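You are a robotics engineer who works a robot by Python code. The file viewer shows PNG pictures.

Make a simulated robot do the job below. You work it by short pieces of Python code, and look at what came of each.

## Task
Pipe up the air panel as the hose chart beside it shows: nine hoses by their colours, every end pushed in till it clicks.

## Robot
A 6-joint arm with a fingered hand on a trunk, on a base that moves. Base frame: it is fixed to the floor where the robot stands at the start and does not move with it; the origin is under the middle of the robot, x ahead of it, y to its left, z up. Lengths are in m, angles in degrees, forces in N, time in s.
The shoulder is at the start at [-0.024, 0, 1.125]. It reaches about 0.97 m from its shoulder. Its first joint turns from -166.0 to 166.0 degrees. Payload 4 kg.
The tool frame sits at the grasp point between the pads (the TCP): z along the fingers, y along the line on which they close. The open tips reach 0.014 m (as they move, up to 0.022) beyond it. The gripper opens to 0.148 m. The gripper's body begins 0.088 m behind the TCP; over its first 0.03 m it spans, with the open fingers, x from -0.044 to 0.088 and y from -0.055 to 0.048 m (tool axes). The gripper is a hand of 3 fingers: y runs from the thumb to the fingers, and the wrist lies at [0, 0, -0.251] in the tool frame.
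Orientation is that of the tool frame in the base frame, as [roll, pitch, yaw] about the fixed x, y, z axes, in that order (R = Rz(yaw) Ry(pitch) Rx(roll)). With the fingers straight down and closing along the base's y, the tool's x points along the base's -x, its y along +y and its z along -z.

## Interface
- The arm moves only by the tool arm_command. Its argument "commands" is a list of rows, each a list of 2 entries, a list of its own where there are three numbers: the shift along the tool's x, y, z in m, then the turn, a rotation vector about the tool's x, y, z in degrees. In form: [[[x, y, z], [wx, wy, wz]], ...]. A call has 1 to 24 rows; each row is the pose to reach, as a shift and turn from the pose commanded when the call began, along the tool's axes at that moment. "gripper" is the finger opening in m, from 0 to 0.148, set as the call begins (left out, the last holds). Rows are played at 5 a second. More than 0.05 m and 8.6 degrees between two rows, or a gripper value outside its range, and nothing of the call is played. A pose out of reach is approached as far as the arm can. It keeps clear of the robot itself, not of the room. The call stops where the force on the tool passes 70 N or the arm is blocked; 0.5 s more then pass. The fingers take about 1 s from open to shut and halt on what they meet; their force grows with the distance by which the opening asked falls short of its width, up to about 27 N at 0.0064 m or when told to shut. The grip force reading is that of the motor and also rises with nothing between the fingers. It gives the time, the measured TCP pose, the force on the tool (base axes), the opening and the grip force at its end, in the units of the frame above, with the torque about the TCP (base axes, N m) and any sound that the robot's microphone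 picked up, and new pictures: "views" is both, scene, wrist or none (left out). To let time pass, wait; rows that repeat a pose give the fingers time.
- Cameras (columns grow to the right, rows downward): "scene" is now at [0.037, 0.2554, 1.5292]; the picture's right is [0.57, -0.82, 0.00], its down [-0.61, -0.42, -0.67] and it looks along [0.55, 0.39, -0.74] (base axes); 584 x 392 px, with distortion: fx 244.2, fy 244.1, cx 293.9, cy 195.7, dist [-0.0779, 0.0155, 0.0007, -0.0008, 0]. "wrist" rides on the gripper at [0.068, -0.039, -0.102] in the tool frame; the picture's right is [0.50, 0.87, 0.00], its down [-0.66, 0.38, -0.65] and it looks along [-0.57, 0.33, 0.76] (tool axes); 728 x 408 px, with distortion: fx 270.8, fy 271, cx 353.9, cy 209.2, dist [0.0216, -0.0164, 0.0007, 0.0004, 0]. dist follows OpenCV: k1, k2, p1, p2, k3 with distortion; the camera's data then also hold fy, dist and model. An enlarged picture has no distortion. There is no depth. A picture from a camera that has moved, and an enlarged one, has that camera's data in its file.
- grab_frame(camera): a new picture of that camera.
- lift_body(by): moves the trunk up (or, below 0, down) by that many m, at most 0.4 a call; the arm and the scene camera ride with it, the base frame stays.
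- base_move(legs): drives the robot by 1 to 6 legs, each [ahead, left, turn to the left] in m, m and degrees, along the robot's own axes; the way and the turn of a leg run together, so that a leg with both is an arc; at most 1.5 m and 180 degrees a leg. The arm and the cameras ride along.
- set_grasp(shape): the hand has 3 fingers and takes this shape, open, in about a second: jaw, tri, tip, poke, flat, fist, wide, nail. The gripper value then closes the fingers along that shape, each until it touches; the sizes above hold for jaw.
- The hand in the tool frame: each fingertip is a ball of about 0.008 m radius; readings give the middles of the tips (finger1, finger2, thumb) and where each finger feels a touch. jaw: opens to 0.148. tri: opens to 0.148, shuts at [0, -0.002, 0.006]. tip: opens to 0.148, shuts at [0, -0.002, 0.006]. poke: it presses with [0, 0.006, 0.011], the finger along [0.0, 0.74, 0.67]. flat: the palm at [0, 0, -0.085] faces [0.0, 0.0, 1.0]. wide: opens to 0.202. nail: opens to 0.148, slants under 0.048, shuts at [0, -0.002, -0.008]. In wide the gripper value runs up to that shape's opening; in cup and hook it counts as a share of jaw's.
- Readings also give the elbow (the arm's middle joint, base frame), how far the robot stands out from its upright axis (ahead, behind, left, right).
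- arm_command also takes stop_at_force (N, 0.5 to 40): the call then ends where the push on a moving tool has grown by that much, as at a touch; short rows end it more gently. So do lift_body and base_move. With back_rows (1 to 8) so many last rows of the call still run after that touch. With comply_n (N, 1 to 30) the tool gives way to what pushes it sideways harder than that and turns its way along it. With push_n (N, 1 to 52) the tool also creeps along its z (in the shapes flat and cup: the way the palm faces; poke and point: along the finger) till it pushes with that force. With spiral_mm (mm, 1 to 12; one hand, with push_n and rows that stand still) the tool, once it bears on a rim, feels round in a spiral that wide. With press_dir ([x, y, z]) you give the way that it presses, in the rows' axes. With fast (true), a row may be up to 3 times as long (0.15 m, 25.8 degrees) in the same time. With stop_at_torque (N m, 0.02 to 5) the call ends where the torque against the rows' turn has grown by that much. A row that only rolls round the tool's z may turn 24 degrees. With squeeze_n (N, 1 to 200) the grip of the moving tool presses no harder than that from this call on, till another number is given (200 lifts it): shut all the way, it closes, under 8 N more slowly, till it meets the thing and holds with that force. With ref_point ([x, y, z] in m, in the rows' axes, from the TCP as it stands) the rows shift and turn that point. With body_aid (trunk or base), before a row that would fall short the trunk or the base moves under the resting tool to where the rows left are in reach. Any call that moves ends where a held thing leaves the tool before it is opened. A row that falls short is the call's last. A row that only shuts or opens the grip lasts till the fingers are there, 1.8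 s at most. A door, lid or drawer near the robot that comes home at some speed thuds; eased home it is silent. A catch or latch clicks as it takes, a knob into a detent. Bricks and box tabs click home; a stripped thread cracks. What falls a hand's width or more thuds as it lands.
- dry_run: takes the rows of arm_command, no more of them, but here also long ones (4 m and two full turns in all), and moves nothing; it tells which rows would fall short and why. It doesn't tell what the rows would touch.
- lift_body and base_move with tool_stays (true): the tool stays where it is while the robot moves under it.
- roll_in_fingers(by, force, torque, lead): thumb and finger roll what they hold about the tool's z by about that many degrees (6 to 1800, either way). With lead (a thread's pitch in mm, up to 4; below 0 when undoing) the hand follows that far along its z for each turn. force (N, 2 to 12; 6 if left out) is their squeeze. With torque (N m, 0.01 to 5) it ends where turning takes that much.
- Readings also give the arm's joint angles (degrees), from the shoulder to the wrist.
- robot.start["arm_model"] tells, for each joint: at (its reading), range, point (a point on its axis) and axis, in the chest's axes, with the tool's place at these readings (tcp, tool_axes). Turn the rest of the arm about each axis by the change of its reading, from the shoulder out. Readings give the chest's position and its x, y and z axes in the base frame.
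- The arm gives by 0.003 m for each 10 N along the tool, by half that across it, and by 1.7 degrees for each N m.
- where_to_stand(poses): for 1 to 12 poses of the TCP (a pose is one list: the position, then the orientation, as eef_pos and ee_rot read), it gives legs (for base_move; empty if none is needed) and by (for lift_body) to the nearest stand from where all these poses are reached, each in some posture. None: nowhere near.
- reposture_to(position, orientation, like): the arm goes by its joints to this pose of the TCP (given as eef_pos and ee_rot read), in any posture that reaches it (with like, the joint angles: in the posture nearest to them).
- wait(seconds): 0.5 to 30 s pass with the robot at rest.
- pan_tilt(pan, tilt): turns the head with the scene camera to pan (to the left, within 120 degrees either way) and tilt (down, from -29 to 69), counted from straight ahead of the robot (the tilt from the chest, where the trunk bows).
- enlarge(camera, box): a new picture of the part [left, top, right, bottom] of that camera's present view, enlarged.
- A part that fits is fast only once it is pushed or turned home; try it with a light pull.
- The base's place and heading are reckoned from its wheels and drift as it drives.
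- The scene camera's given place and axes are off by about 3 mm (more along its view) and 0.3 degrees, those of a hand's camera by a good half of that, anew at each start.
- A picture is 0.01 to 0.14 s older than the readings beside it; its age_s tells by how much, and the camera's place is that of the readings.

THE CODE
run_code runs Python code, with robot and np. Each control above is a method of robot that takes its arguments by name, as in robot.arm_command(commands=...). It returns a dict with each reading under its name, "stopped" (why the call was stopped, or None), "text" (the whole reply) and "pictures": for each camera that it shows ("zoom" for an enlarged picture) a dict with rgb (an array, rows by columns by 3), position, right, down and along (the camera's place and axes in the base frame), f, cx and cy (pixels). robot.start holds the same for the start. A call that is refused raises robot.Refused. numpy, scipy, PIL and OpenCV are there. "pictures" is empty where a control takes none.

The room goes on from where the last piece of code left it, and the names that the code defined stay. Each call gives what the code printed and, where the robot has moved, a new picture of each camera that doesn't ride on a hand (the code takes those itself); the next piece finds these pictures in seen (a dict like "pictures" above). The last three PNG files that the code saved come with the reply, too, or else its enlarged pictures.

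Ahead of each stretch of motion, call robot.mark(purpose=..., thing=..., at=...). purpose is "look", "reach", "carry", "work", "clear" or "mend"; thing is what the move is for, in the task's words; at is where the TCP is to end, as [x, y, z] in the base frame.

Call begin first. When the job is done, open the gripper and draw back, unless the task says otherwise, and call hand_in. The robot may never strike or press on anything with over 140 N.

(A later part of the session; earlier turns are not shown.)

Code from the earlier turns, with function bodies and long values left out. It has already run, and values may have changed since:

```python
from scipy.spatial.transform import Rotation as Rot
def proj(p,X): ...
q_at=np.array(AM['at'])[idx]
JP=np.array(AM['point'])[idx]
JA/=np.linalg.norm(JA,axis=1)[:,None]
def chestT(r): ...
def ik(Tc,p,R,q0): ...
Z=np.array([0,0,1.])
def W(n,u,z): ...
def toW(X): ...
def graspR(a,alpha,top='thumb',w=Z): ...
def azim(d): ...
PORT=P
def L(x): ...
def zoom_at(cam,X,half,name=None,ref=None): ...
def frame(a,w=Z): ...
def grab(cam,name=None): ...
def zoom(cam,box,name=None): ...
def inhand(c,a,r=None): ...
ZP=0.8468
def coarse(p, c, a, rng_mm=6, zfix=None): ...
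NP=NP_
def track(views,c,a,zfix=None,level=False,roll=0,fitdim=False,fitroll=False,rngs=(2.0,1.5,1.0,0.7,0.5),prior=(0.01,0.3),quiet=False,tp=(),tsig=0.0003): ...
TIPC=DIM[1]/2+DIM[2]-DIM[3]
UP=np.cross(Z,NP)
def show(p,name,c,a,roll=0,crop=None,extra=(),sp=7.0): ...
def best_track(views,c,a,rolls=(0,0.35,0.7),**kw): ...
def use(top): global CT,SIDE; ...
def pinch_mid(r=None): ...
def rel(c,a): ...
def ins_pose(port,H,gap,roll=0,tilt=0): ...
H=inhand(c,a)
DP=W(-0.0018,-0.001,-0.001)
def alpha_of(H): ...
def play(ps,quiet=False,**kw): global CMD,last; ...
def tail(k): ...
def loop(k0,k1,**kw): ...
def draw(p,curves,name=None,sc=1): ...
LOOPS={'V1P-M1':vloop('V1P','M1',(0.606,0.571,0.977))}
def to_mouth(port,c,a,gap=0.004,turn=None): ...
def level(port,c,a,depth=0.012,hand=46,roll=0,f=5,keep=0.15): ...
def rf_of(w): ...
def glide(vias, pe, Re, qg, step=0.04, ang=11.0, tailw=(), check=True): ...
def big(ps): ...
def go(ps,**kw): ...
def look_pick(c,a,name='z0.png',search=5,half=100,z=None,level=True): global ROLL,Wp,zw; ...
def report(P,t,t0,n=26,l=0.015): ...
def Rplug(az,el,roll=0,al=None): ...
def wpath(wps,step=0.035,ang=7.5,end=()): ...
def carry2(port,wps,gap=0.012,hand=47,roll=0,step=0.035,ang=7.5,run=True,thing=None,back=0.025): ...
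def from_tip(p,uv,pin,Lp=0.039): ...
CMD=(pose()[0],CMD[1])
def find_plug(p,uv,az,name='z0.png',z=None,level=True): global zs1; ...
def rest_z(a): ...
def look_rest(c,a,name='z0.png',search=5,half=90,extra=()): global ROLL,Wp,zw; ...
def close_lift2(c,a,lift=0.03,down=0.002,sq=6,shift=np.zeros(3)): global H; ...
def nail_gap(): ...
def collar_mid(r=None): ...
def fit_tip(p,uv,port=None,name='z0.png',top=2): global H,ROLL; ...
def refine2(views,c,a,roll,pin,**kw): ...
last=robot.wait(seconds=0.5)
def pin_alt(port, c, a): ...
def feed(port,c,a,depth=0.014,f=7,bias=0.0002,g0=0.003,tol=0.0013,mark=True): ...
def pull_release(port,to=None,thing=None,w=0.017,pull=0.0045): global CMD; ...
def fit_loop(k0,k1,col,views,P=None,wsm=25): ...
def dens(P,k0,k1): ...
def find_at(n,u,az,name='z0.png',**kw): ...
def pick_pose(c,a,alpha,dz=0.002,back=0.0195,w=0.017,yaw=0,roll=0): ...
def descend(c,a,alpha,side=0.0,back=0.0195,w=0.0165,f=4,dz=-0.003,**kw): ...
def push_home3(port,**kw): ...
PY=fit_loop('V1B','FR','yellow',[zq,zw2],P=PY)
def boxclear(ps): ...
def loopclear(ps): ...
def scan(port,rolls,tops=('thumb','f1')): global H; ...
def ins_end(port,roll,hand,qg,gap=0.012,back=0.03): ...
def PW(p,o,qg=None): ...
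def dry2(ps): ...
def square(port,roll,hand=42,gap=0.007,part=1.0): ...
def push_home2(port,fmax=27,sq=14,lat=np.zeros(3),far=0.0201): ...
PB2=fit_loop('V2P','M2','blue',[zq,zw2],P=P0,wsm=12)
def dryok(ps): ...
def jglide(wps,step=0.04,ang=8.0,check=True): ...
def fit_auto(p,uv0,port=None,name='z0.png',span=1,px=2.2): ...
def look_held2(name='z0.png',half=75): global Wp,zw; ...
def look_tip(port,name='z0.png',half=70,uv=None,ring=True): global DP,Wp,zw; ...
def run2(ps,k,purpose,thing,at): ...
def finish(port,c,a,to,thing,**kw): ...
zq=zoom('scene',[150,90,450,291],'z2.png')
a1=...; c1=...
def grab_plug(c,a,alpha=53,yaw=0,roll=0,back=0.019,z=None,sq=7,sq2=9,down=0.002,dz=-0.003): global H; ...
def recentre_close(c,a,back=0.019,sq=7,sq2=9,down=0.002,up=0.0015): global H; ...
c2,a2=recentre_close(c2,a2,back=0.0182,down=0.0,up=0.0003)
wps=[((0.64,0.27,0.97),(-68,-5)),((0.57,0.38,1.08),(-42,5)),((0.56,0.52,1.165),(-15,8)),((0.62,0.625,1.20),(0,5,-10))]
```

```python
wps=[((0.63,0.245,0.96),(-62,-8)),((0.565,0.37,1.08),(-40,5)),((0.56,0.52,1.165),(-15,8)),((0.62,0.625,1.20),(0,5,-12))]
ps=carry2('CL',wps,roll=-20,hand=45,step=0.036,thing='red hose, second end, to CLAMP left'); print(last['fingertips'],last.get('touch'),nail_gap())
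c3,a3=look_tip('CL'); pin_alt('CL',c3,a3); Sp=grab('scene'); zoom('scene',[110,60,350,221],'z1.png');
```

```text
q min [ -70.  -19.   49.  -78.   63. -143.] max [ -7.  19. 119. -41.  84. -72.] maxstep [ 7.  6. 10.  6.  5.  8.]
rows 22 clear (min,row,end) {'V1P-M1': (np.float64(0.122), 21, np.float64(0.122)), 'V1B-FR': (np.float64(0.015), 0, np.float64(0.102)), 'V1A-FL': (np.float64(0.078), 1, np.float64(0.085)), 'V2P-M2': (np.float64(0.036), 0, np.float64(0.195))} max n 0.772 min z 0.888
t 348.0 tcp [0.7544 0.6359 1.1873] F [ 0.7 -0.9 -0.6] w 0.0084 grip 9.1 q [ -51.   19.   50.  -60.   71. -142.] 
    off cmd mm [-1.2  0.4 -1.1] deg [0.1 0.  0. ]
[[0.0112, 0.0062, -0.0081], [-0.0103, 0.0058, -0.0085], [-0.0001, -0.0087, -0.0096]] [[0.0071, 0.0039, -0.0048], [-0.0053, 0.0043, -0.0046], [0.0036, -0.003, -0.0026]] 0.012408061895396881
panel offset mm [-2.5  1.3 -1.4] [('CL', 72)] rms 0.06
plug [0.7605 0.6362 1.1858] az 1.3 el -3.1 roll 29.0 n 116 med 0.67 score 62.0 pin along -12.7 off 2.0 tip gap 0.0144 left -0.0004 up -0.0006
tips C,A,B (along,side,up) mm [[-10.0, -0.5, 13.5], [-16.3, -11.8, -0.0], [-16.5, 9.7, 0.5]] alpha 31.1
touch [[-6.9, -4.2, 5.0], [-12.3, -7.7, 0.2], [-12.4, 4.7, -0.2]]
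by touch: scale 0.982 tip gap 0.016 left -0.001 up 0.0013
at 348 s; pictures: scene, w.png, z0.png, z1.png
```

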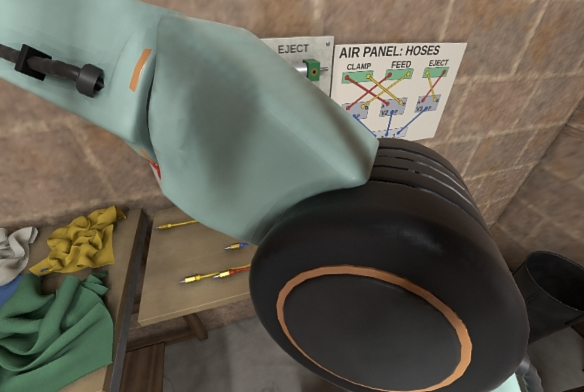

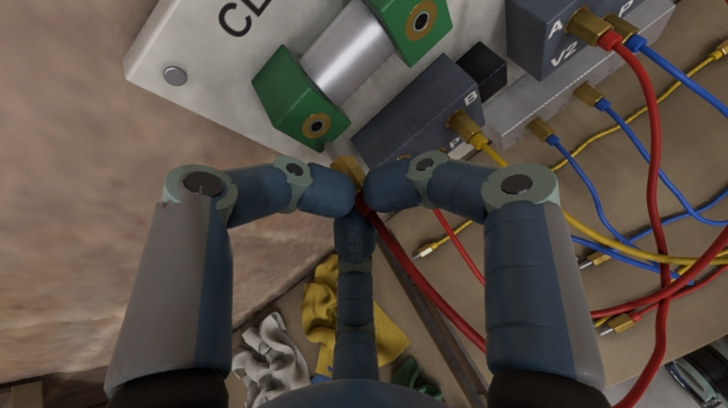

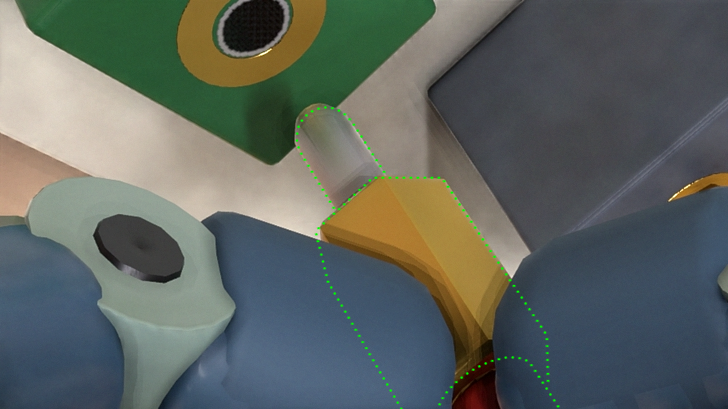

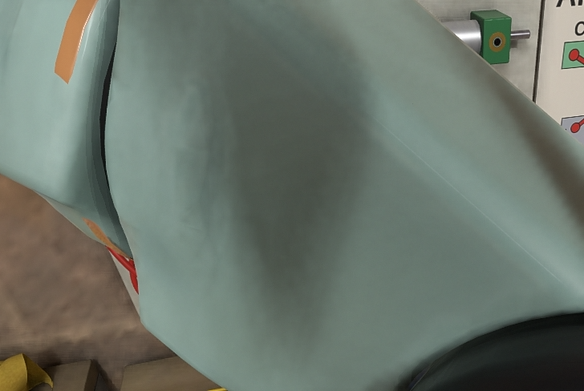

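```python
c3b=c3+W(-0.0008,-0.0003,0.0013); H=inhand(c3b,a3)
ok=finish('CL',c3b,a3,W(0.715,0.64,1.25),'red hose end in CLAMP left')
Wp=grab('wrist','w.png')
```

```text
tip gap 0.0029 left 0.0005 up -0.0001
t 351.1 tcp [0.7774 0.636  1.1867] F [-2.1  1.5  0.5] w 0.0073 grip 9.2 q [ -49.   23.   44.  -58.   71. -146.] | stopped in row 7: the force on the tool changed by as much a
    off cmd mm [-0.1  0.  -0.8] deg [ 0.2  0.  -0.2]
tip gap -0.0079 left -0.0005 up 0.0001
[[0.0097, 0.0038, -0.0098], [-0.0106, 0.0047, -0.0085], [-0.0001, -0.0087, -0.0096]] [[0.0048, 0.0047, -0.0043], [-0.0044, 0.0057, -0.0031], [0.0029, -0.0032, -0.0032]]
shallow 0.007859558173078363
at 351 s; pictures: scene, z0.png, w.png
```

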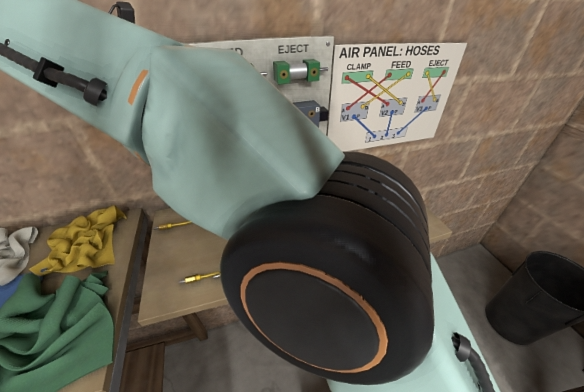

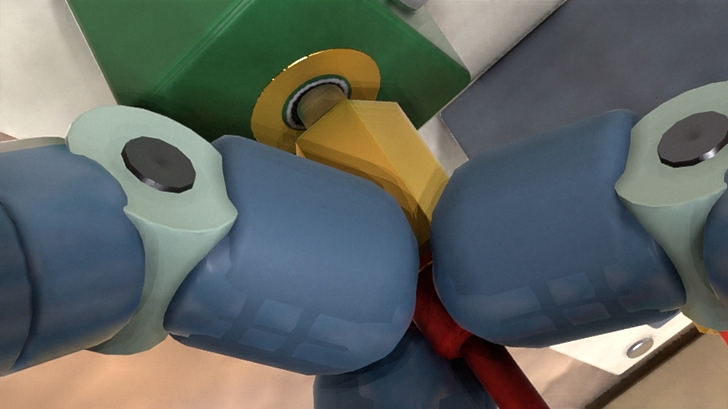

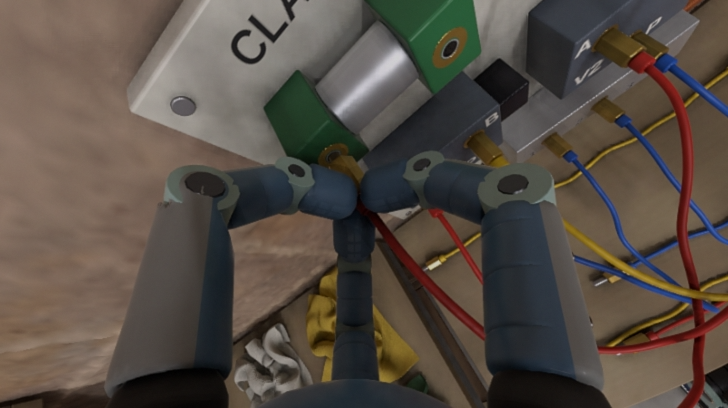

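```python
ok=push_home3('CL',far=0.023); print(ok)
if ok: pull_release('CL',to=W(0.715,0.63,1.255),thing='red hose end in CLAMP left')
Wp=grab('wrist','w.png')
```

```text
collar off axis mm [-0.  -2.   0.9]
t 353.2 tcp [0.7843 0.6369 1.1865] F [-12.4  -0.1  -0.4] w 0.0079 grip 14.4 q [ -48.   25.   39.  -57.   72. -148.] | stopped in row 8: the force on the tool changed by as much a
   !! heard: snap
    off cmd mm [-0.  -0.1 -0.5] deg [ 0.2  0.  -0.2]
touch vs port [[-0.0231, -0.0059, 0.0017], [-0.0236, 0.0031, -0.0025], [-0.0229, -0.001, 0.004]] [[0.0101, 0.0062, -0.0101], [-0.0107, 0.0062, -0.0089], [-0.0002, -0.0048, -0.0124]]
True
t 354.3 tcp [0.7814 0.6358 1.1848] F [7.  0.7 2.3] w 0.0061 grip 14.5 q [ -49.   23.   42.  -58.   71. -146.] 
    off cmd mm [ 7.2 -1.3 -2.2] deg [-0.  -0.2  0. ]
pull N 7.0 touch [[-0.0263, -0.0064, -0.0009], [-0.0272, 0.0015, -0.0034], [-0.0246, -0.0014, 0.0029]]
t 355.9 tcp [0.7192 0.6307 1.2526] F [-0.1  0.4  0.3] w 0.0211 grip 0.1 q [ -56.   19.   39.  -60.   80. -150.] 
    off cmd mm [ 4.2  0.7 -2.4] deg [-0.   0.  -0.1]
at 356 s; pictures: scene, z0.png, z1.png, w.png
```

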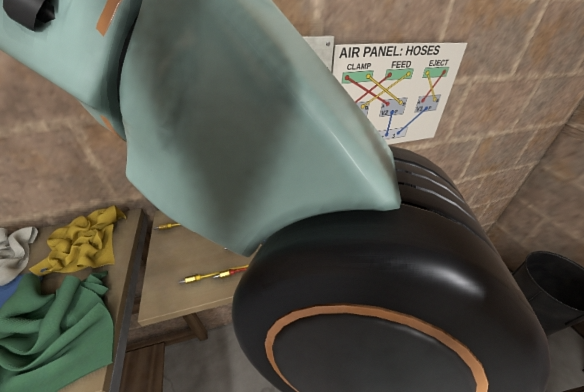

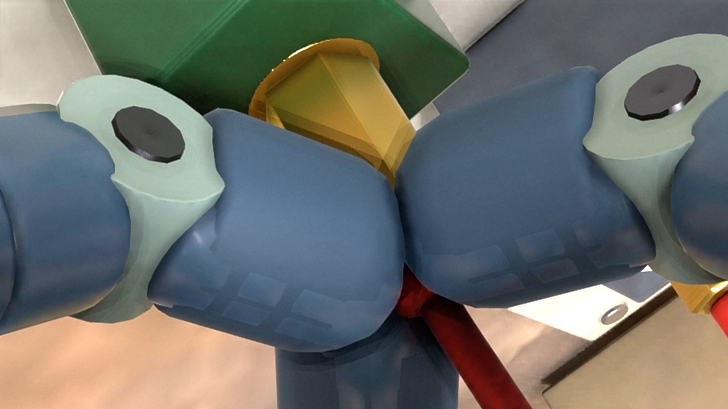

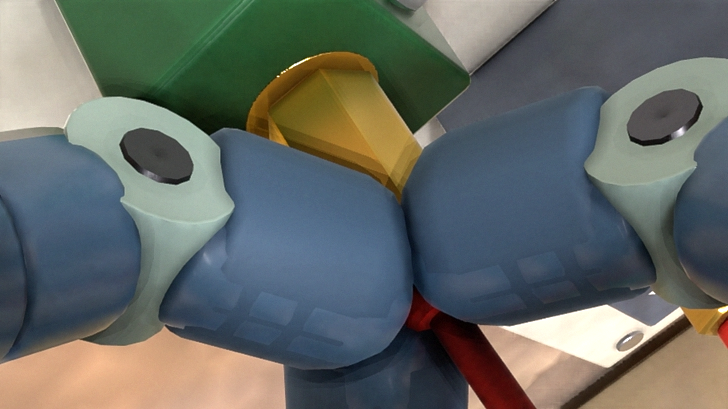

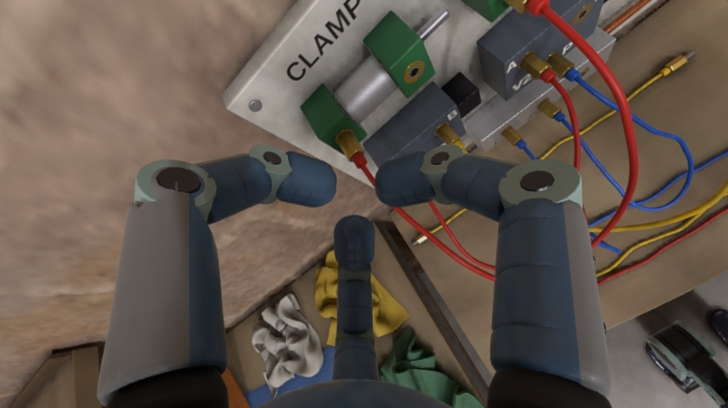

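```python
zw=zoom_at('wrist',W(0.777,0.256,ZP),61,None,Wp); c=coarse(zw,W(0.777,0.256,ZP),azim(-91),8,ZP); c,a=best_track([zw],c,azim(-91),zfix=ZP,level=True,rngs=(2,1.5,1)); show(zw,'z1.png',c,a,track.roll)
LOOPS['V2A-CL']=dens(loop('V2A','CL',Lg=0.13),'V2A','CL')
pg,Rg,mid=pick_pose(c,a,57,yaw=21)
ps=glide([((0.70,0.48,1.275),0.15),((0.70,0.30,1.22),0.5),((0.735,0.245,1.02),0.88),((0.765,0.255,0.92),0.99)],pg+Z*0.03,Rg,[0,20,80,-41,60,-90],ang=7.5,step=0.042); print(boxclear(ps+[(pg,Rg)]))
```

```text
plug [0.7746 0.2618 0.8468] az -92.8 el 0.0 roll 10.0 n 193 med 0.58 score 104.0
q end [ -9.  25.  72. -38.  68. -85.] 0.0
q min [ -55.   -4.   42.  -60.   68. -149.] max [ -8.  25.  75. -36.  80. -85.] maxstep [7. 5. 6. 4. 2. 8.]
rows 18 clear (min,row,end) {'V1P-M1': (np.float64(0.096), 17, np.float64(0.096)), 'V1B-FR': (np.float64(-0.011), 15, np.float64(0.021)), 'V1A-FL': (np.float64(0.06), 16, np.float64(0.062)), 'V2P-M2': (np.float64(0.007), 17, np.float64(0.007)), 'V2A-CL': (np.float64(0.021), 17, np.float64(0.021))} max n 0.82 min z 0.87
0.008
at 356 s; pictures: z1.png
```

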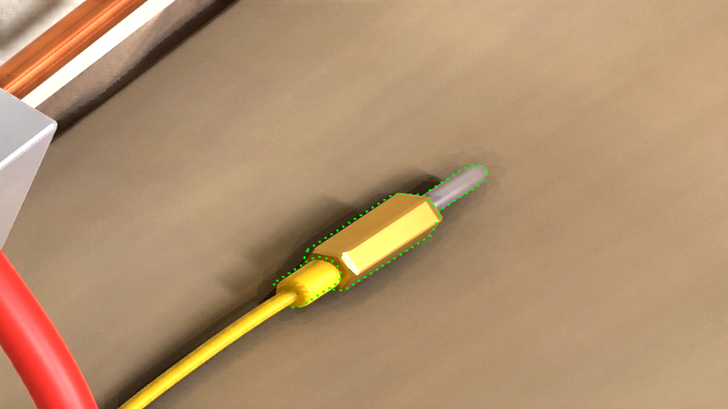

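```python
def wrist_geo(q,Tc=None):
    Tc=chestT(last) if Tc is None else Tc; T=np.eye(4); out=[]
    for i in range(6):
        out.append(((Tc@T@np.r_[JP[i],1])[:3],(Tc@T)[:3,:3]@JA[i]))
        R=Rot.from_rotvec(JA[i]*np.radians(q[i]-q_at[i])).as_matrix(); M=np.eye(4);M[:3,:3]=R;M[:3,3]=JP[i]-R@JP[i];T=T@M
    return out
g=wrist_geo(np.array([15,-2,113,-63,-64,-39.])); P5,A5=g[4]; A4=g[3][1]; B=np.cross(A5,A4)
cv=[(toW(np.array([P5+A5*s for s in np.arange(-0.08,0.081,0.02)])),(255,0,0))]
for s,col in ((-0.05,(0,255,0)),(0.05,(255,255,0))): cv.append((toW(np.array([P5+A5*s+0.04*(A4*np.cos(t)+B*np.sin(t)) for t in np.linspace(0,6.28,40)])),col))
draw(zq,cv,'z0.png'); print(toW(P5),toW(A5))
for yaw,al in ((21,57),(25,60),(30,58)):
    pg,Rg,mid=pick_pose(c,a,al,yaw=yaw); q,e=ik(chestT(last),pg,Rg,np.array([-9,25,72,-38,68,-85.])); g=wrist_geo(q); print(yaw,al,toW(g[4][0]),toW(g[4][1]),toW(g[3][1]))
```

```text
[0.5489 0.2193 1.099 ] [-0.3786  0.5223 -0.7642]
21 57 [0.7347 0.4001 1.0568] [-0.3799  0.7509 -0.5403] [ 0.8966  0.1551 -0.4147]
25 60 [0.7303 0.3867 1.0631] [-0.3473  0.7934 -0.4999] [ 0.9004  0.133  -0.4143]
30 58 [0.7175 0.3889 1.059 ] [-0.3868  0.7547 -0.53  ] [ 0.8837  0.1389 -0.447 ]
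at 356 s; pictures: z0.png
```

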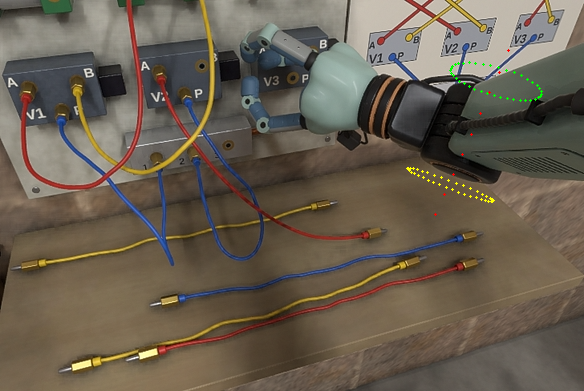

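```python
pg,Rg,mid=pick_pose(c,a,57,yaw=24)
ps=glide([((0.70,0.48,1.275),0.15),((0.70,0.28,1.22),0.5),((0.725,0.215,1.02),0.88),((0.76,0.238,0.912),0.99)],pg+Z*0.03,Rg,[0,20,80,-41,60,-90],ang=7.5,step=0.042); print(boxclear(ps+[(pg,Rg)]))
robot.mark(purpose='reach',thing='yellow hose, first end',at=L(pg)); go(ps,gripper=0.017); c1,a1=look_pick(c,a)
Sp=grab('scene'); zoom('scene',[130,70,370,231],'z1.png');
```

```text
q end [ -9.  24.  74. -38.  66. -87.] 0.0
q min [ -55.   -5.   42.  -60.   66. -149.] max [ -4.  24.  80. -34.  80. -87.] maxstep [7. 5. 6. 5. 2. 8.]
rows 19 clear (min,row,end) {'V1P-M1': (np.float64(0.098), 18, np.float64(0.098)), 'V1B-FR': (np.float64(0.012), 16, np.float64(0.019)), 'V1A-FL': (np.float64(0.062), 18, np.float64(0.062)), 'V2P-M2': (np.float64(0.009), 18, np.float64(0.009)), 'V2A-CL': (np.float64(0.025), 18, np.float64(0.025))} max n 0.817 min z 0.87
0.012
t 360.1 tcp [0.7753 0.2692 0.8745] F [ 0.3  0.3 -0.6] w 0.0166 grip 0.0 q [ -9.  24.  75. -38.  66. -88.] 
    off cmd mm [-2.2 -1.2 -2.1] deg [-0.2  0.2  0.2]
plug [0.7741 0.2596 0.8468] az -92.0 el -0.0 roll 21.0 n 187 med 0.2 score 140.0
tips C,A,B (along,side,up) mm [[-1.8, 0.5, 43.2], [-13.1, -19.1, 28.7], [-25.2, 6.6, 30.6]] alpha 59.8
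touch [None, None, None]
at 360 s; pictures: scene, w.png, z0.png, z1.png
```

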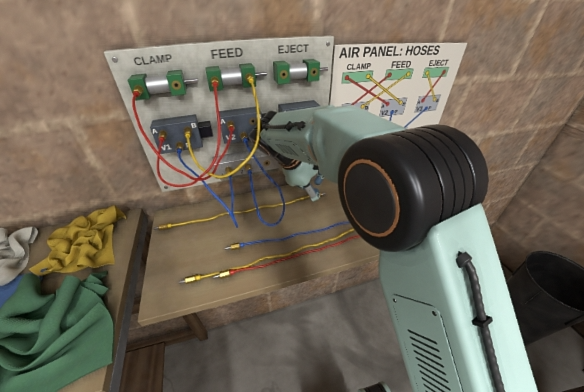

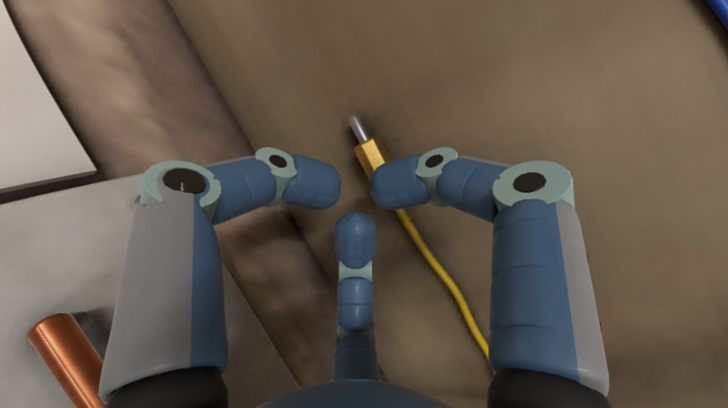

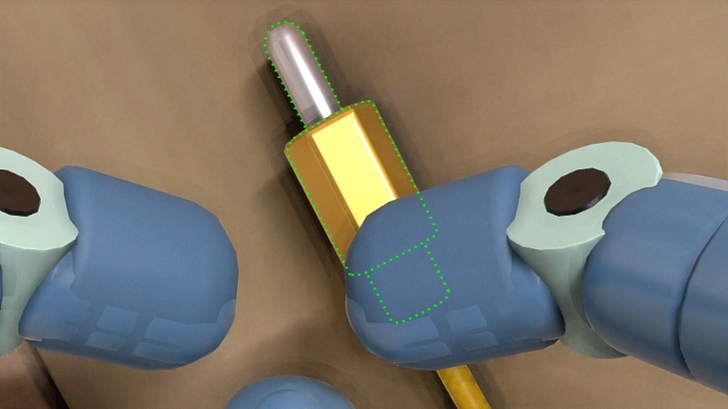

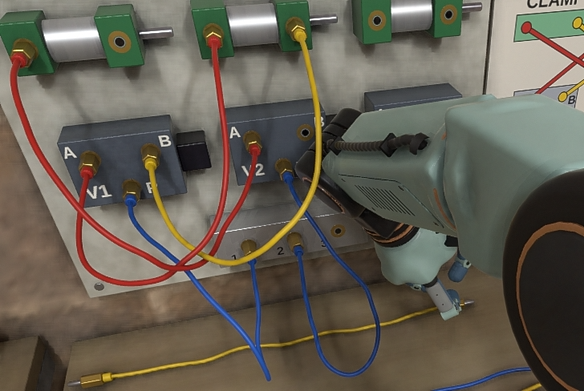

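```python
c2,a2,ok=grab_plug(c1,a1,alpha=55,yaw=22,back=0.020)
```

```text
t 362.3 tcp [0.7776 0.269  0.848 ] F [0.4 0.3 2.8] w 0.0165 grip 0.0 q [-10.  26.  77. -41.  64. -82.] | stopped in row 7: the force on the tool changed by as much a
    off cmd mm [-0.4 -0.5  0. ] deg [0.  0.1 0.1]
tips C,A,B (along,side,up) mm [[-2.0, 5.0, 17.1], [-13.4, -14.5, 2.4], [-24.9, 11.6, 3.9]] alpha 57.9
touch [None, [-19.5, -34.4, -8.8], [-43.2, 24.7, -5.1]]
plug [0.7754 0.2591 0.8468] az -91.5 el -0.0 roll 13.0 n 261 med 0.44 score 162.0
tips C,A,B (along,side,up) mm [[-2.5, 3.7, 17.0], [-14.0, -15.6, 2.4], [-25.3, 10.5, 3.8]] alpha 57.8
touch [None, [-20.3, -35.5, -8.8], [-43.5, 23.8, -5.2]]
t 363.4 tcp [0.7774 0.2695 0.8476] F [-0.6  1.6  5.6] w 0.0113 grip 7.0 q [-10.  26.  76. -42.  64. -82.] 
    off cmd mm [-0.6 -0.   1.6] deg [-0.   0.3  0. ]
tips C,A,B (along,side,up) mm [[-6.1, 2.2, 15.9], [-15.4, -14.3, 2.5], [-23.3, 8.2, 5.0]] alpha 57.7
touch [[-3.9, -1.0, 6.2], [-7.5, -8.7, -1.1], [-17.1, 2.6, 0.4]]
t 364.7 tcp [0.7793 0.2687 0.8767] F [0.  0.1 0.3] w 0.008 grip 6.0 q [-10.  24.  74. -40.  67. -85.] 
    off cmd mm [ 1.4 -0.8 -1.3] deg [0.  0.1 0. ]
[[0.0108, 0.0041, -0.0094], [-0.0097, 0.0033, -0.009], [-0.0006, -0.0087, -0.0105]] [[0.0035, 0.0048, -0.0026], [-0.0045, 0.0048, -0.0032], [0.0029, -0.0055, -0.0037]] 0.008022468448052631
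plug [0.7819 0.2564 0.8741] az -80.8 el -11.4 roll 41.0 n 108 med 0.53 score 64.0 pin along -18.3 off 1.1 
tips C,A,B (along,side,up) mm [[-14.6, -0.2, 13.6], [-20.3, -12.9, 3.6], [-23.3, 7.4, 3.8]] alpha 44.5
touch [[-11.2, -3.2, 6.6], [-17.3, -5.0, -1.6], [-19.2, 2.8, -1.3]]
at 365 s; pictures: scene, z1.png, w.png, z0.png
```

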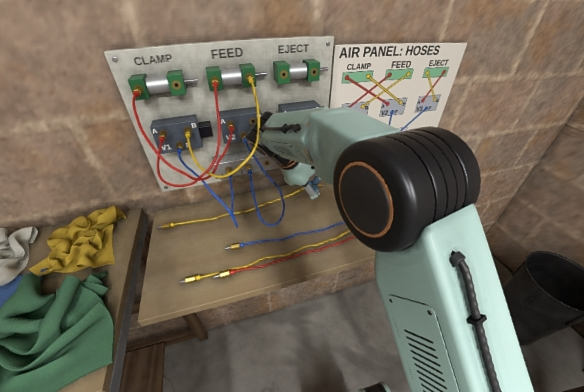

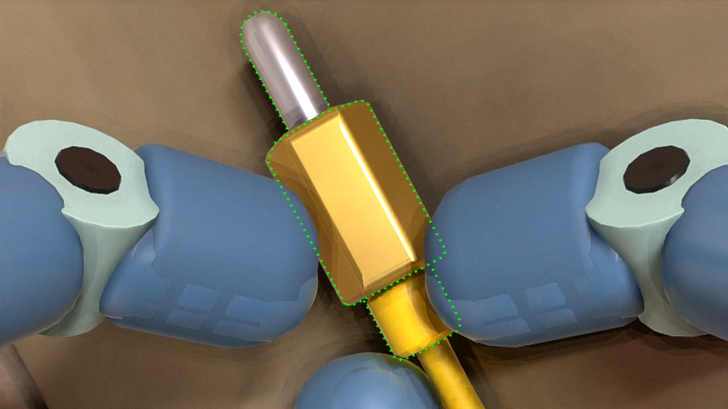

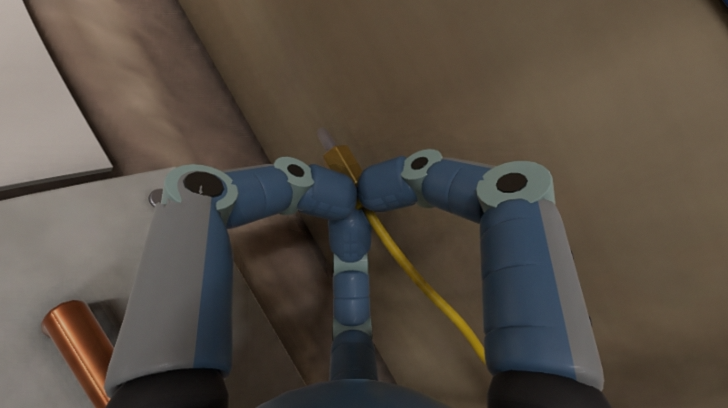

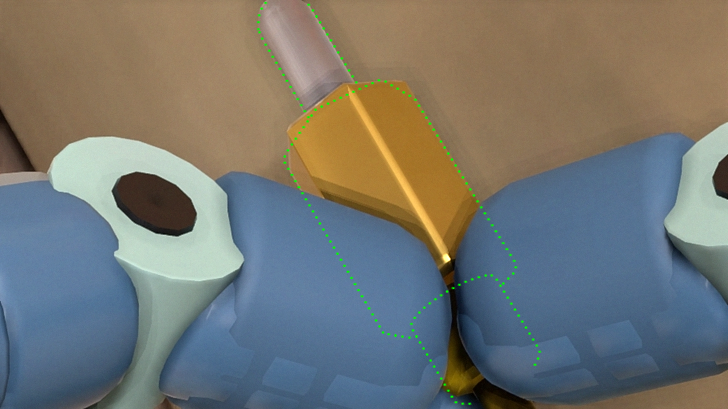

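```python
zw=zoom_at('wrist',c2+a2*0.008,80,None,Wp); c2,a2=fit_tip(zw,proj(zw,c2+a2*TIPC),None,top=3)
PR2=fit_loop('V2A','CL','red',[zoom('scene',[110,70,350,231])],wsm=40); print(PR2[::3].round(3)); LOOPS['V2A-CL']=dens(PR2,'V2A','CL')
draw(zoom('scene',[110,70,350,231]),[(PR2,(0,255,255)),(PY,(255,0,0)),(PB2,(0,255,0))],'z1.png')
Hs=H; H=(np.array([0.0005,-0.0062,0.0085]),np.array([0,-np.sin(np.radians(42)),np.cos(np.radians(42))]))
for roll in (80,90,100):
    pe,Re=ins_pose(PORT['V2B']+DP,H,0.013,roll=roll,tilt=2); x=[(pe-UP*d,Re) for d in np.arange(0,0.11,0.01)]+[(pe+NP*0.03,Re)]; print(roll,loopclear(x),boxclear(x))
H=Hs
```

```text
plug [0.7823 0.2558 0.8738] az -80.1 el -13.3 roll 11.0 n 140 med 0.24 score 104.0 pin along -19.0 off 1.3 
plug [0.7823 0.2558 0.8739] az -80.1 el -13.3 roll 11.0 n 140 med 0.23 score 104.0 pin along -19.0 off 1.3 
plug [0.7823 0.2558 0.8739] az -80.1 el -13.3 roll 11.0 n 140 med 0.23 score 104.0 pin along -19.0 off 1.3 
tips C,A,B (along,side,up) mm [[-15.7, -0.3, 13.2], [-21.3, -13.0, 3.0], [-24.0, 7.4, 3.1]] alpha 42.5
touch [[-12.2, -3.4, 6.3], [-18.0, -5.1, -2.1], [-19.8, 2.8, -1.8]]
[[0.772 0.475 1.09 ]
 [0.729 0.485 1.086]
 [0.689 0.502 1.077]
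 [0.652 0.526 1.072]
 [0.631 0.563 1.084]
 [0.639 0.596 1.111]
 [0.666 0.617 1.14 ]
 [0.702 0.629 1.165]
 [0.744 0.634 1.181]]
80 {'V1P-M1': 0.101, 'V1B-FR': 0.001, 'V1A-FL': 0.059, 'V2P-M2': 0.008, 'V2A-CL': 0.038} 0.009
90 {'V1P-M1': 0.094, 'V1B-FR': 0.004, 'V1A-FL': 0.066, 'V2P-M2': -0.0, 'V2A-CL': 0.041} 0.009
100 {'V1P-M1': 0.087, 'V1B-FR': 0.011, 'V1A-FL': 0.073, 'V2P-M2': -0.007, 'V2A-CL': 0.039} 0.009
at 365 s; pictures: z0.png, z1.png
```

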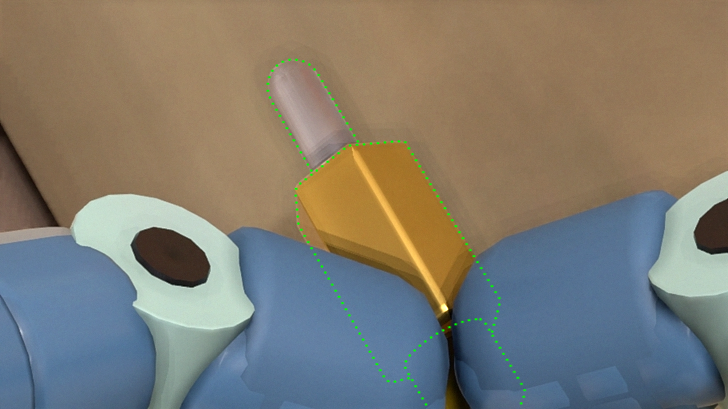

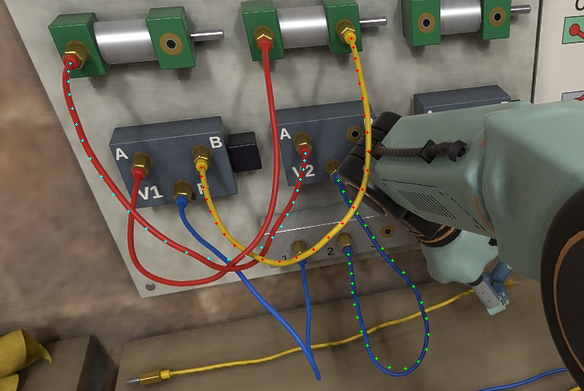

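```python
ps=wpath([((0.755,0.19,0.905),(-72,-8)),((0.735,0.09,0.97),(-88,8))],step=0.035); print(boxclear(ps))
robot.mark(purpose='carry',thing='yellow hose, first end, to V2 B',at=L(PORT['V2B']-NP*0.02))
play(ps); print(last['fingertips'],last.get('touch'),nail_gap()); c2,a2=look_tip(None,ring=False,half=80)
```

```text
q min [ -9.  19.  74. -57.  63. -86.] max [  2.  23.  81. -41.  76. -77.] maxstep [3. 2. 3. 4. 4. 4.]
rows 7 clear (min,row,end) {'V1P-M1': (np.float64(0.105), 0, np.float64(0.194)), 'V1B-FR': (np.float64(0.02), 0, np.float64(0.078)), 'V1A-FL': (np.float64(0.066), 0, np.float64(0.146)), 'V2P-M2': (np.float64(0.013), 0, np.float64(0.102)), 'V2A-CL': (np.float64(0.036), 0, np.float64(0.126))} max n 0.814 min z 0.875
0.02
t 366.5 tcp [0.735  0.0874 0.9683] F [-0.2 -0.3 -0.3] w 0.0038 grip 6.7 q [  2.  22.  74. -58.  76. -76.] 
    off cmd mm [-0.  -2.6 -1.7] deg [-0.2 -0.2 -0.1]
[[0.0097, 0.0026, -0.0068], [-0.01, 0.0034, -0.0083], [0.0001, -0.0067, -0.0112]] [[0.0039, 0.0045, -0.0017], [-0.0043, 0.0033, -0.0013], [0.0003, -0.0029, -0.0053]] 0.008296987405076615
plug [0.7347 0.0732 0.9686] az -96.8 el 5.4 roll 8.0 n 130 med 0.26 score 105.0 pin along -17.9 off 1.7 
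tips C,A,B (along,side,up) mm [[-18.4, -1.9, 13.4], [-19.5, -11.9, 3.5], [-24.1, 7.3, 3.6]] alpha 40.5
touch [[-16.3, -1.9, 6.7], [-17.7, -5.8, -1.3], [-17.9, 2.4, -0.7]]
at 366 s; pictures: scene, w.png, z0.png
```

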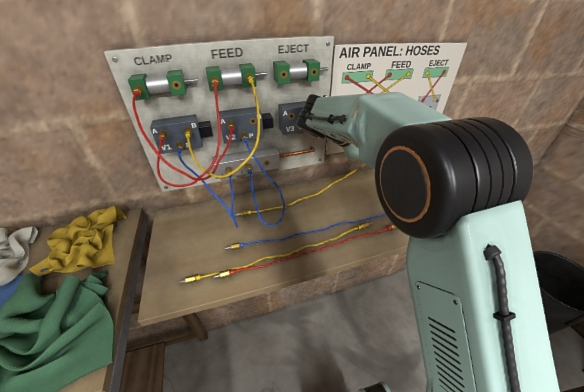

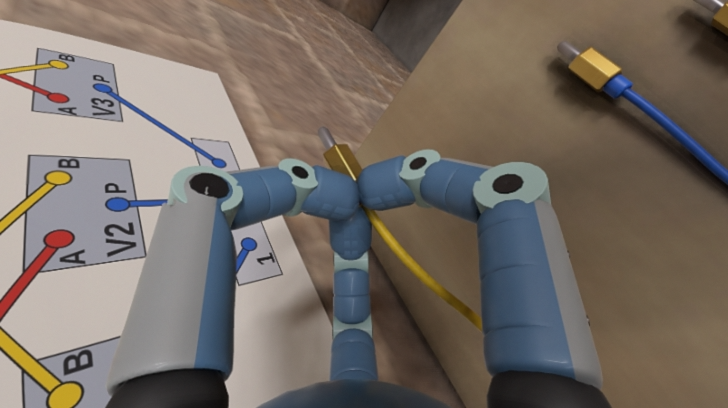

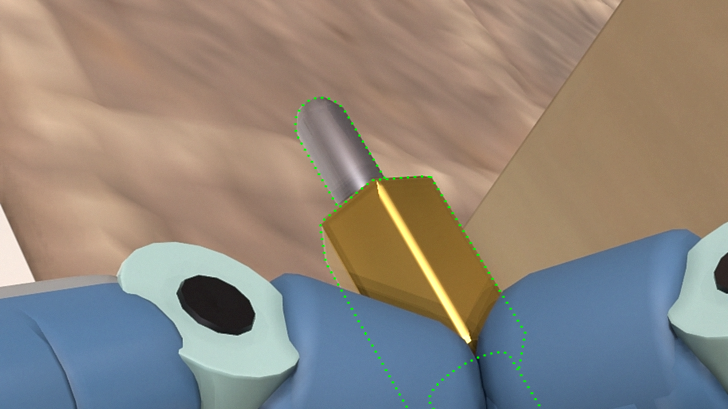

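```python
def H_mid(k=0.5):
    a=H[1].copy(); a[0]*=k; a/=np.linalg.norm(a); pin=H[0]-0.017*H[1]; return (pin+0.017*a,a)
qg=[7,3,107,-62,-56,-42]; Hm=H_mid(0.6); pe,Re=ins_pose(PORT['V2B']+DP,Hm,0.014,roll=88,tilt=max(0,alpha_of(Hm)-40))
wA=[PW((0.725,0.08,1.09),(-78,20)),PW((0.725,0.09,1.21),(-64,29)),PW((0.735,0.115,1.275),(-52,30))]
wB=[PW((0.735,0.17,1.215),(-35,22)),(pe-UP*0.085+Z*0.014-NP*0.012,Re,[15,0,110,-60,-60,-45]),(pe-UP*0.02+Z*0.004-NP*0.005,Re,qg),(pe,Re,qg)]
ps=jglide(wA+wB,step=0.035); k=int(np.argmax([p[2] for p,R in ps]))+1; print(k,len(ps))
if run2(ps,k,'carry','yellow hose, first end, to V2 B',pe+NP*0.03):
    c3,a3=look_tip('V2B'); pin_alt('V2B',c3,a3); Sp=grab('scene'); zoom('scene',[150,90,450,291],'z1.png');
```

```text
wp [0.725 0.08  1.09 ] [  0.  11.  80. -72.  74. -81.] 0.0
  wp [0.725 0.09  1.21 ] [  0.   0.  82. -80.  63. -90.] 0.0
  wp [0.735 0.115 1.275] [   1.   -4.   78.  -74.   53. -102.] 0.0
  wp [0.735 0.17  1.215] [   1.  -12.   91.  -62.   36. -111.] 0.0
  wp [0.732 0.338 1.102] [ 21.  -1. 113. -66. -71. -44.] 0.0
  wp [0.74  0.403 1.092] [ 11.  -2. 116. -59. -63. -50.] 0.0
  wp [0.745 0.423 1.088] [  8.  -1. 116. -57. -61. -52.] 0.0
rows 29 j5 [76.0, 76.0, 75.0, 73.0, 71.0, 68.0, 65.0, 61.0, 56.0, 50.0, 44.0, 37.0, 26.0, 15.0, 4.0, -5.0, -14.0, -23.0, -31.0, -38.0, -45.0, -52.0, -58.0, -64.0, -69.0, -70.0, -66.0, -62.0, -61.0] box 0.033 {'V1P-M1': 0.096, 'V1B-FR': 0.005, 'V1A-FL': 0.066, 'V2P-M2': 0.0, 'V2A-CL': 0.048}
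10 29
every row is in reach
t 369.0 tcp [0.7384 0.1233 1.2702] F [ 0.2 -0.5 -0.8] w 0.0022 grip 6.4 q [   1.   -6.   79.  -72.   50. -105.] 
    off cmd mm [ 3.4 -1.1  0.5] deg [-0.   0.1  0. ]
t 373.3 tcp [0.7437 0.4243 1.0867] F [-0.5 -0.8 -0.5] w 0.0008 grip 8.6 q [  8.  -1. 116. -57. -61. -52.] 
    off cmd mm [-1.3  1.  -0.9] deg [0.1 0.1 0.4]
[[0.0106, 0.0019, -0.0068], [-0.0097, 0.0024, -0.0069], [-0.0004, -0.0062, -0.0101]] [[0.0043, 0.0048, -0.0007], [-0.0041, 0.0025, -0.0023], [-0.0019, -0.0015, -0.0052]] 0.008854942122905152
panel offset mm [-1.6 -0.3  0.9] [('V2B', 72)] rms 0.01
plug [0.7543 0.4201 1.084 ] az -13.1 el -12.7 roll 17.0 n 55 med 1.51 score 21.0 pin along -15.0 off 1.7 tip gap 0.021 left -0.0077 up -0.0125
tips C,A,B (along,side,up) mm [[-12.8, -0.2, 10.1], [-13.7, -11.7, 2.1], [-20.4, 7.4, 2.7]] alpha 54.8
touch [[-14.0, 1.2, 3.4], [-14.3, -5.1, -4.2], [-16.1, 3.1, -1.2]]
by touch: scale 1.005 tip gap 0.0206 left -0.0073 up -0.0122
at 376 s; pictures: scene, w.png, z0.png, z1.png
```

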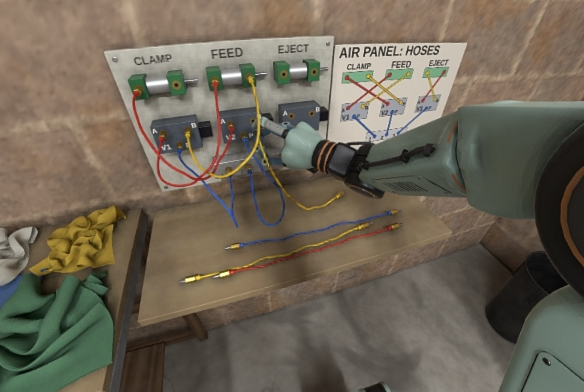

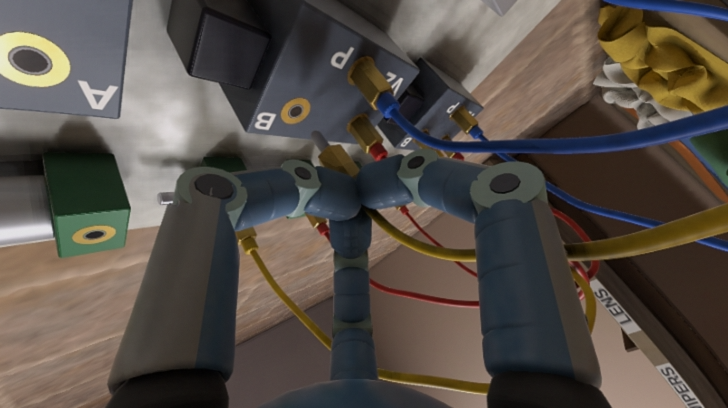

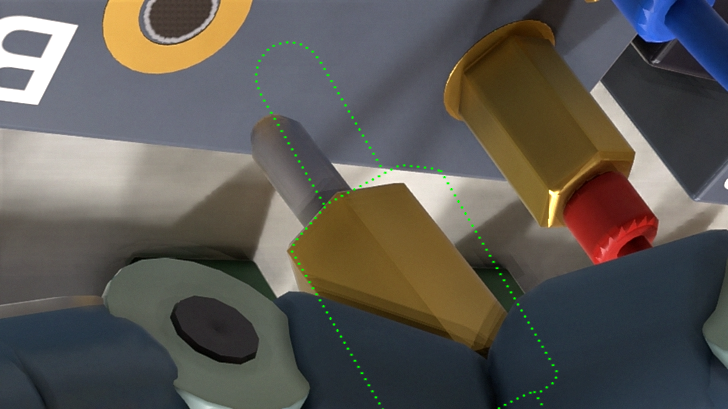

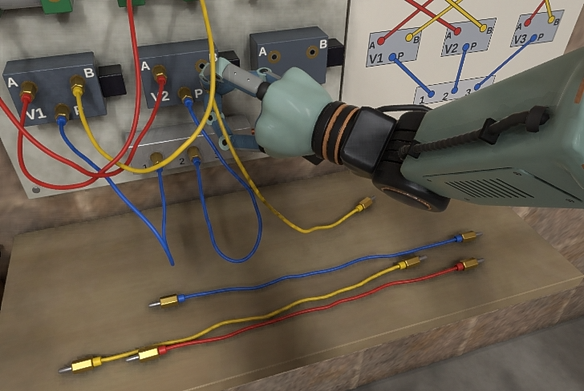

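```python
c3,a3=fit_tip(zw,(277,141),'V2B',top=3); pin_alt('V2B',c3,a3);
```

```text
plug [0.7586 0.4252 1.0893] az 0.5 el 4.6 roll 46.0 n 115 med 0.41 score 80.0 pin along -18.7 off 1.6 tip gap 0.0157 left 0.0029 up -0.0001
plug [0.7586 0.4253 1.0893] az 0.5 el 4.6 roll 46.0 n 114 med 0.41 score 80.0 pin along -18.7 off 1.6 tip gap 0.0157 left 0.0029 up -0.0001
plug [0.7586 0.4253 1.0893] az 0.6 el 4.7 roll 46.0 n 114 med 0.44 score 80.0 pin along -18.8 off 1.6 tip gap 0.0156 left 0.003 up -0.0
tips C,A,B (along,side,up) mm [[-19.0, -1.0, 11.9], [-21.5, -12.1, 3.6], [-22.0, 8.2, 3.3]] alpha 39.3
touch [[-18.2, 0.5, 5.2], [-18.6, -5.7, -2.5], [-18.5, 2.7, 0.3]]
by touch: scale 0.99 tip gap 0.0165 left 0.0019 up -0.0008
at 376 s; pictures: z0.png
```

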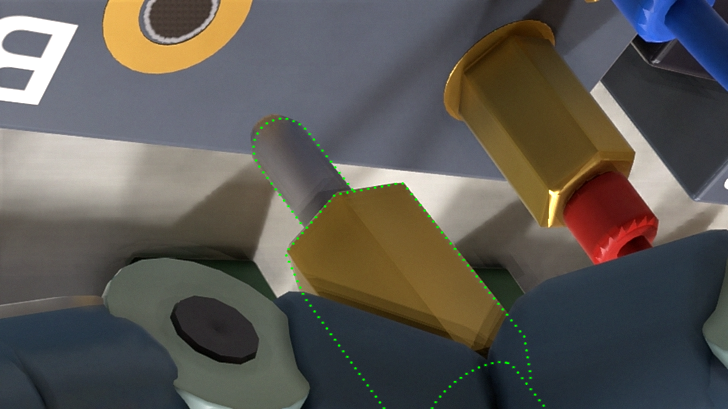

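```python
c3b=c3+W(-0.0004,-0.0005,-0.0004); H=inhand(c3b,a3)
ok=finish('V2B',c3b,a3,W(0.735,0.335,1.105),'yellow hose end in V2 B')
Sp=grab('scene'); zq=zoom('scene',[150,90,450,291],'z2.png'); Wp=grab('wrist','w.png')
```

```text
tip gap 0.0011 left -0.0011 up 0.0013
t 379.4 tcp [0.7687 0.4214 1.0881] F [-2.5 -1.2  0. ] w 0.0006 grip 8.6 q [  8.   2. 111. -58. -60. -51.] | stopped in row 7: the force on the tool changed by as much a
    off cmd mm [ 0.2 -0.3 -0.7] deg [ 0.2  0.2 -0.1]
tip gap -0.009 left -0.0006 up 0.0008
[[0.0106, 0.0019, -0.0068], [-0.0104, 0.0025, -0.0071], [-0.0004, -0.0062, -0.0101]] [[0.0041, 0.0038, -0.001], [-0.0031, 0.0017, -0.0037], None]
collar off axis mm [-0.  -1.4 -4. ]
t 381.7 tcp [0.78   0.4206 1.088 ] F [-10.3   0.5  -0.9] w 0.0006 grip 13.8 q [  8.   4. 108. -59. -59. -50.] | stopped in row 8: the force on the tool changed by as much a
   !! heard: snap
    off cmd mm [-0.  -1.7 -2.5] deg [-0.   0.2  0.5]
touch vs port [[-0.0266, 0.001, -0.0084], [-0.0247, 0.0007, 0.0015], [-0.0264, -0.0049, -0.0025]] [[0.0099, 0.0068, -0.0077], [-0.0114, 0.0025, -0.0071], [-0.0001, -0.004, -0.0107]]
t 382.5 tcp [0.7772 0.4214 1.0898] F [ 5.1  0.1 -0.5] w 0.0001 grip 13.9 q [  8.   3. 109. -58. -59. -50.] 
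    off cmd mm [ 6.4 -0.9 -0.7] deg [-0.   0.2  0. ]
pull N 5.1 touch [[-0.0284, 0.0035, -0.0054], [-0.0268, -0.0007, 0.0034], [-0.028, -0.0043, -0.0014]]
t 384.2 tcp [0.7378 0.3361 1.1048] F [ 0.7 -0.6  0.7] w 0.021 grip 0.0 q [ 22.   0. 112. -67. -70. -43.] 
    off cmd mm [ 2.8  1.1 -0.2] deg [-0.   0.2  0.3]
at 384 s; pictures: scene, z1.png, z2.png, w.png
```

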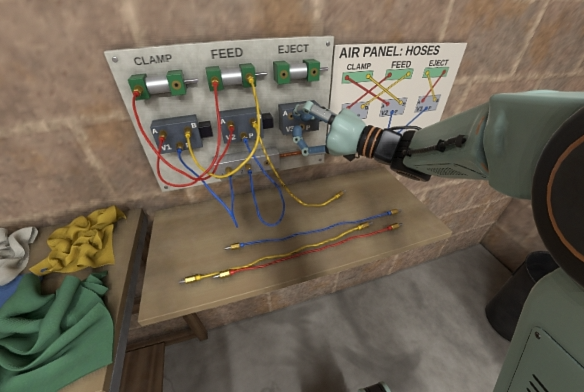

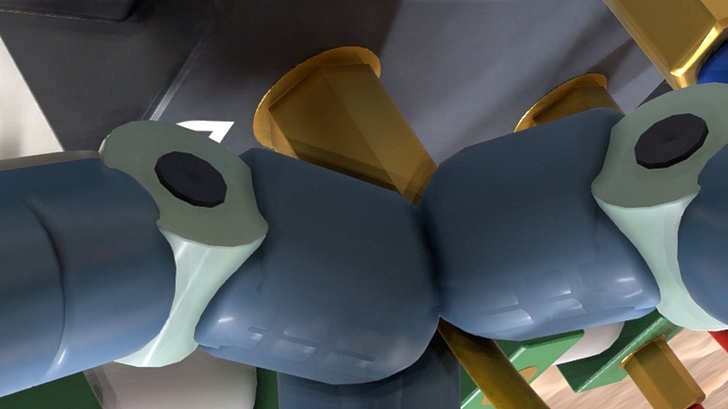

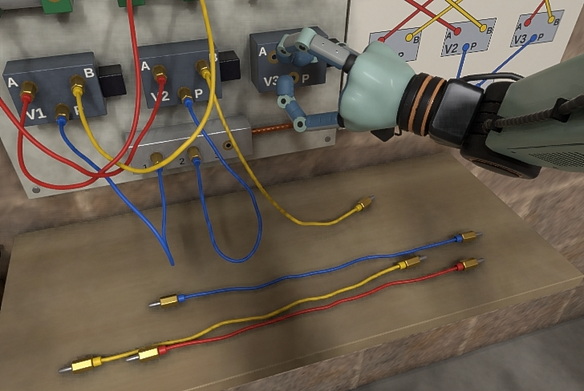

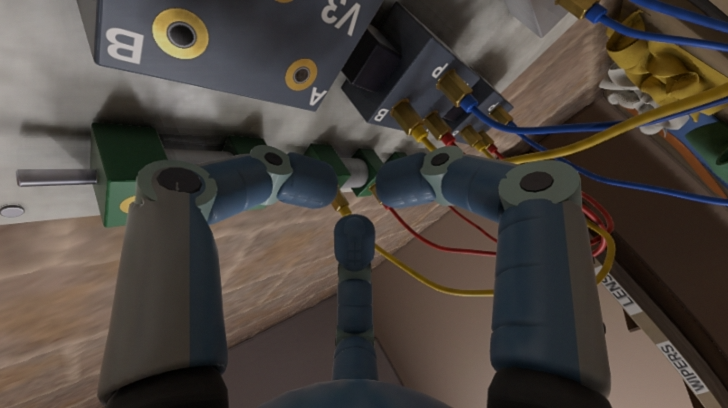

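```python
c,a=find_plug(zq,(365,203),-58,'z1.png')
pg,Rg,mid=pick_pose(c,a,53)
ps=jglide([(W(0.735,0.24,1.06),graspR(azim(-12),30,CT),[0,-8,110,-55,18,-110]),(pg+Z*0.075-a*0.005,Rg,[0,15,85,-45,55,-95]),(pg+Z*0.03,Rg,None)],ang=8.3,step=0.04)
if len(ps)<=24 and dryok(ps):
    robot.mark(purpose='reach',thing='yellow hose, second end',at=L(pg)); play(ps,gripper=0.017); c1,a1=look_rest(c,a)
```

```text
plug [0.7566 0.1933 0.8468] az -63.6 el -0.0 roll -18.0 n 140 med 0.6 score 76.0
  wp [0.735 0.24  1.06 ] [   5.  -12.  110.  -29.   10. -147.] 0.0
  wp [0.751 0.205 0.922] [ -3.  14.  84. -41.  59. -95.] 0.0
  wp [0.753 0.201 0.877] [ -3.  17.  88. -44.  54. -90.] 0.0
rows 23 j5 [-69.0, -65.0, -62.0, -58.0, -54.0, -49.0, -44.0, -39.0, -32.0, -25.0, -17.0, -7.0, 4.0, 15.0, 24.0, 32.0, 39.0, 45.0, 51.0, 56.0, 59.0, 56.0, 54.0] box 0.037 {'V1P-M1': 0.152, 'V1B-FR': 0.034, 'V1A-FL': 0.103, 'V2P-M2': 0.052, 'V2A-CL': 0.099}
every row is in reach
t 389.1 tcp [0.7544 0.2004 0.8764] F [-0.4 -0.4 -0.2] w 0.0159 grip 0.1 q [ -3.  17.  87. -44.  54. -90.] 
    off cmd mm [ 1.4 -0.2 -1. ] deg [-0.3  0.1 -0.2]
plug [0.7561 0.196  0.8472] az -64.2 el -0.7 roll -5.0 score 85.0
tips C,A,B (along,side,up) mm [[2.7, 0.8, 44.8], [-16.6, -13.6, 30.1], [-16.1, 14.2, 30.8]] alpha 52.1
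touch [None, None, None]
at 389 s; pictures: scene, z1.png, w.png, z0.png
```

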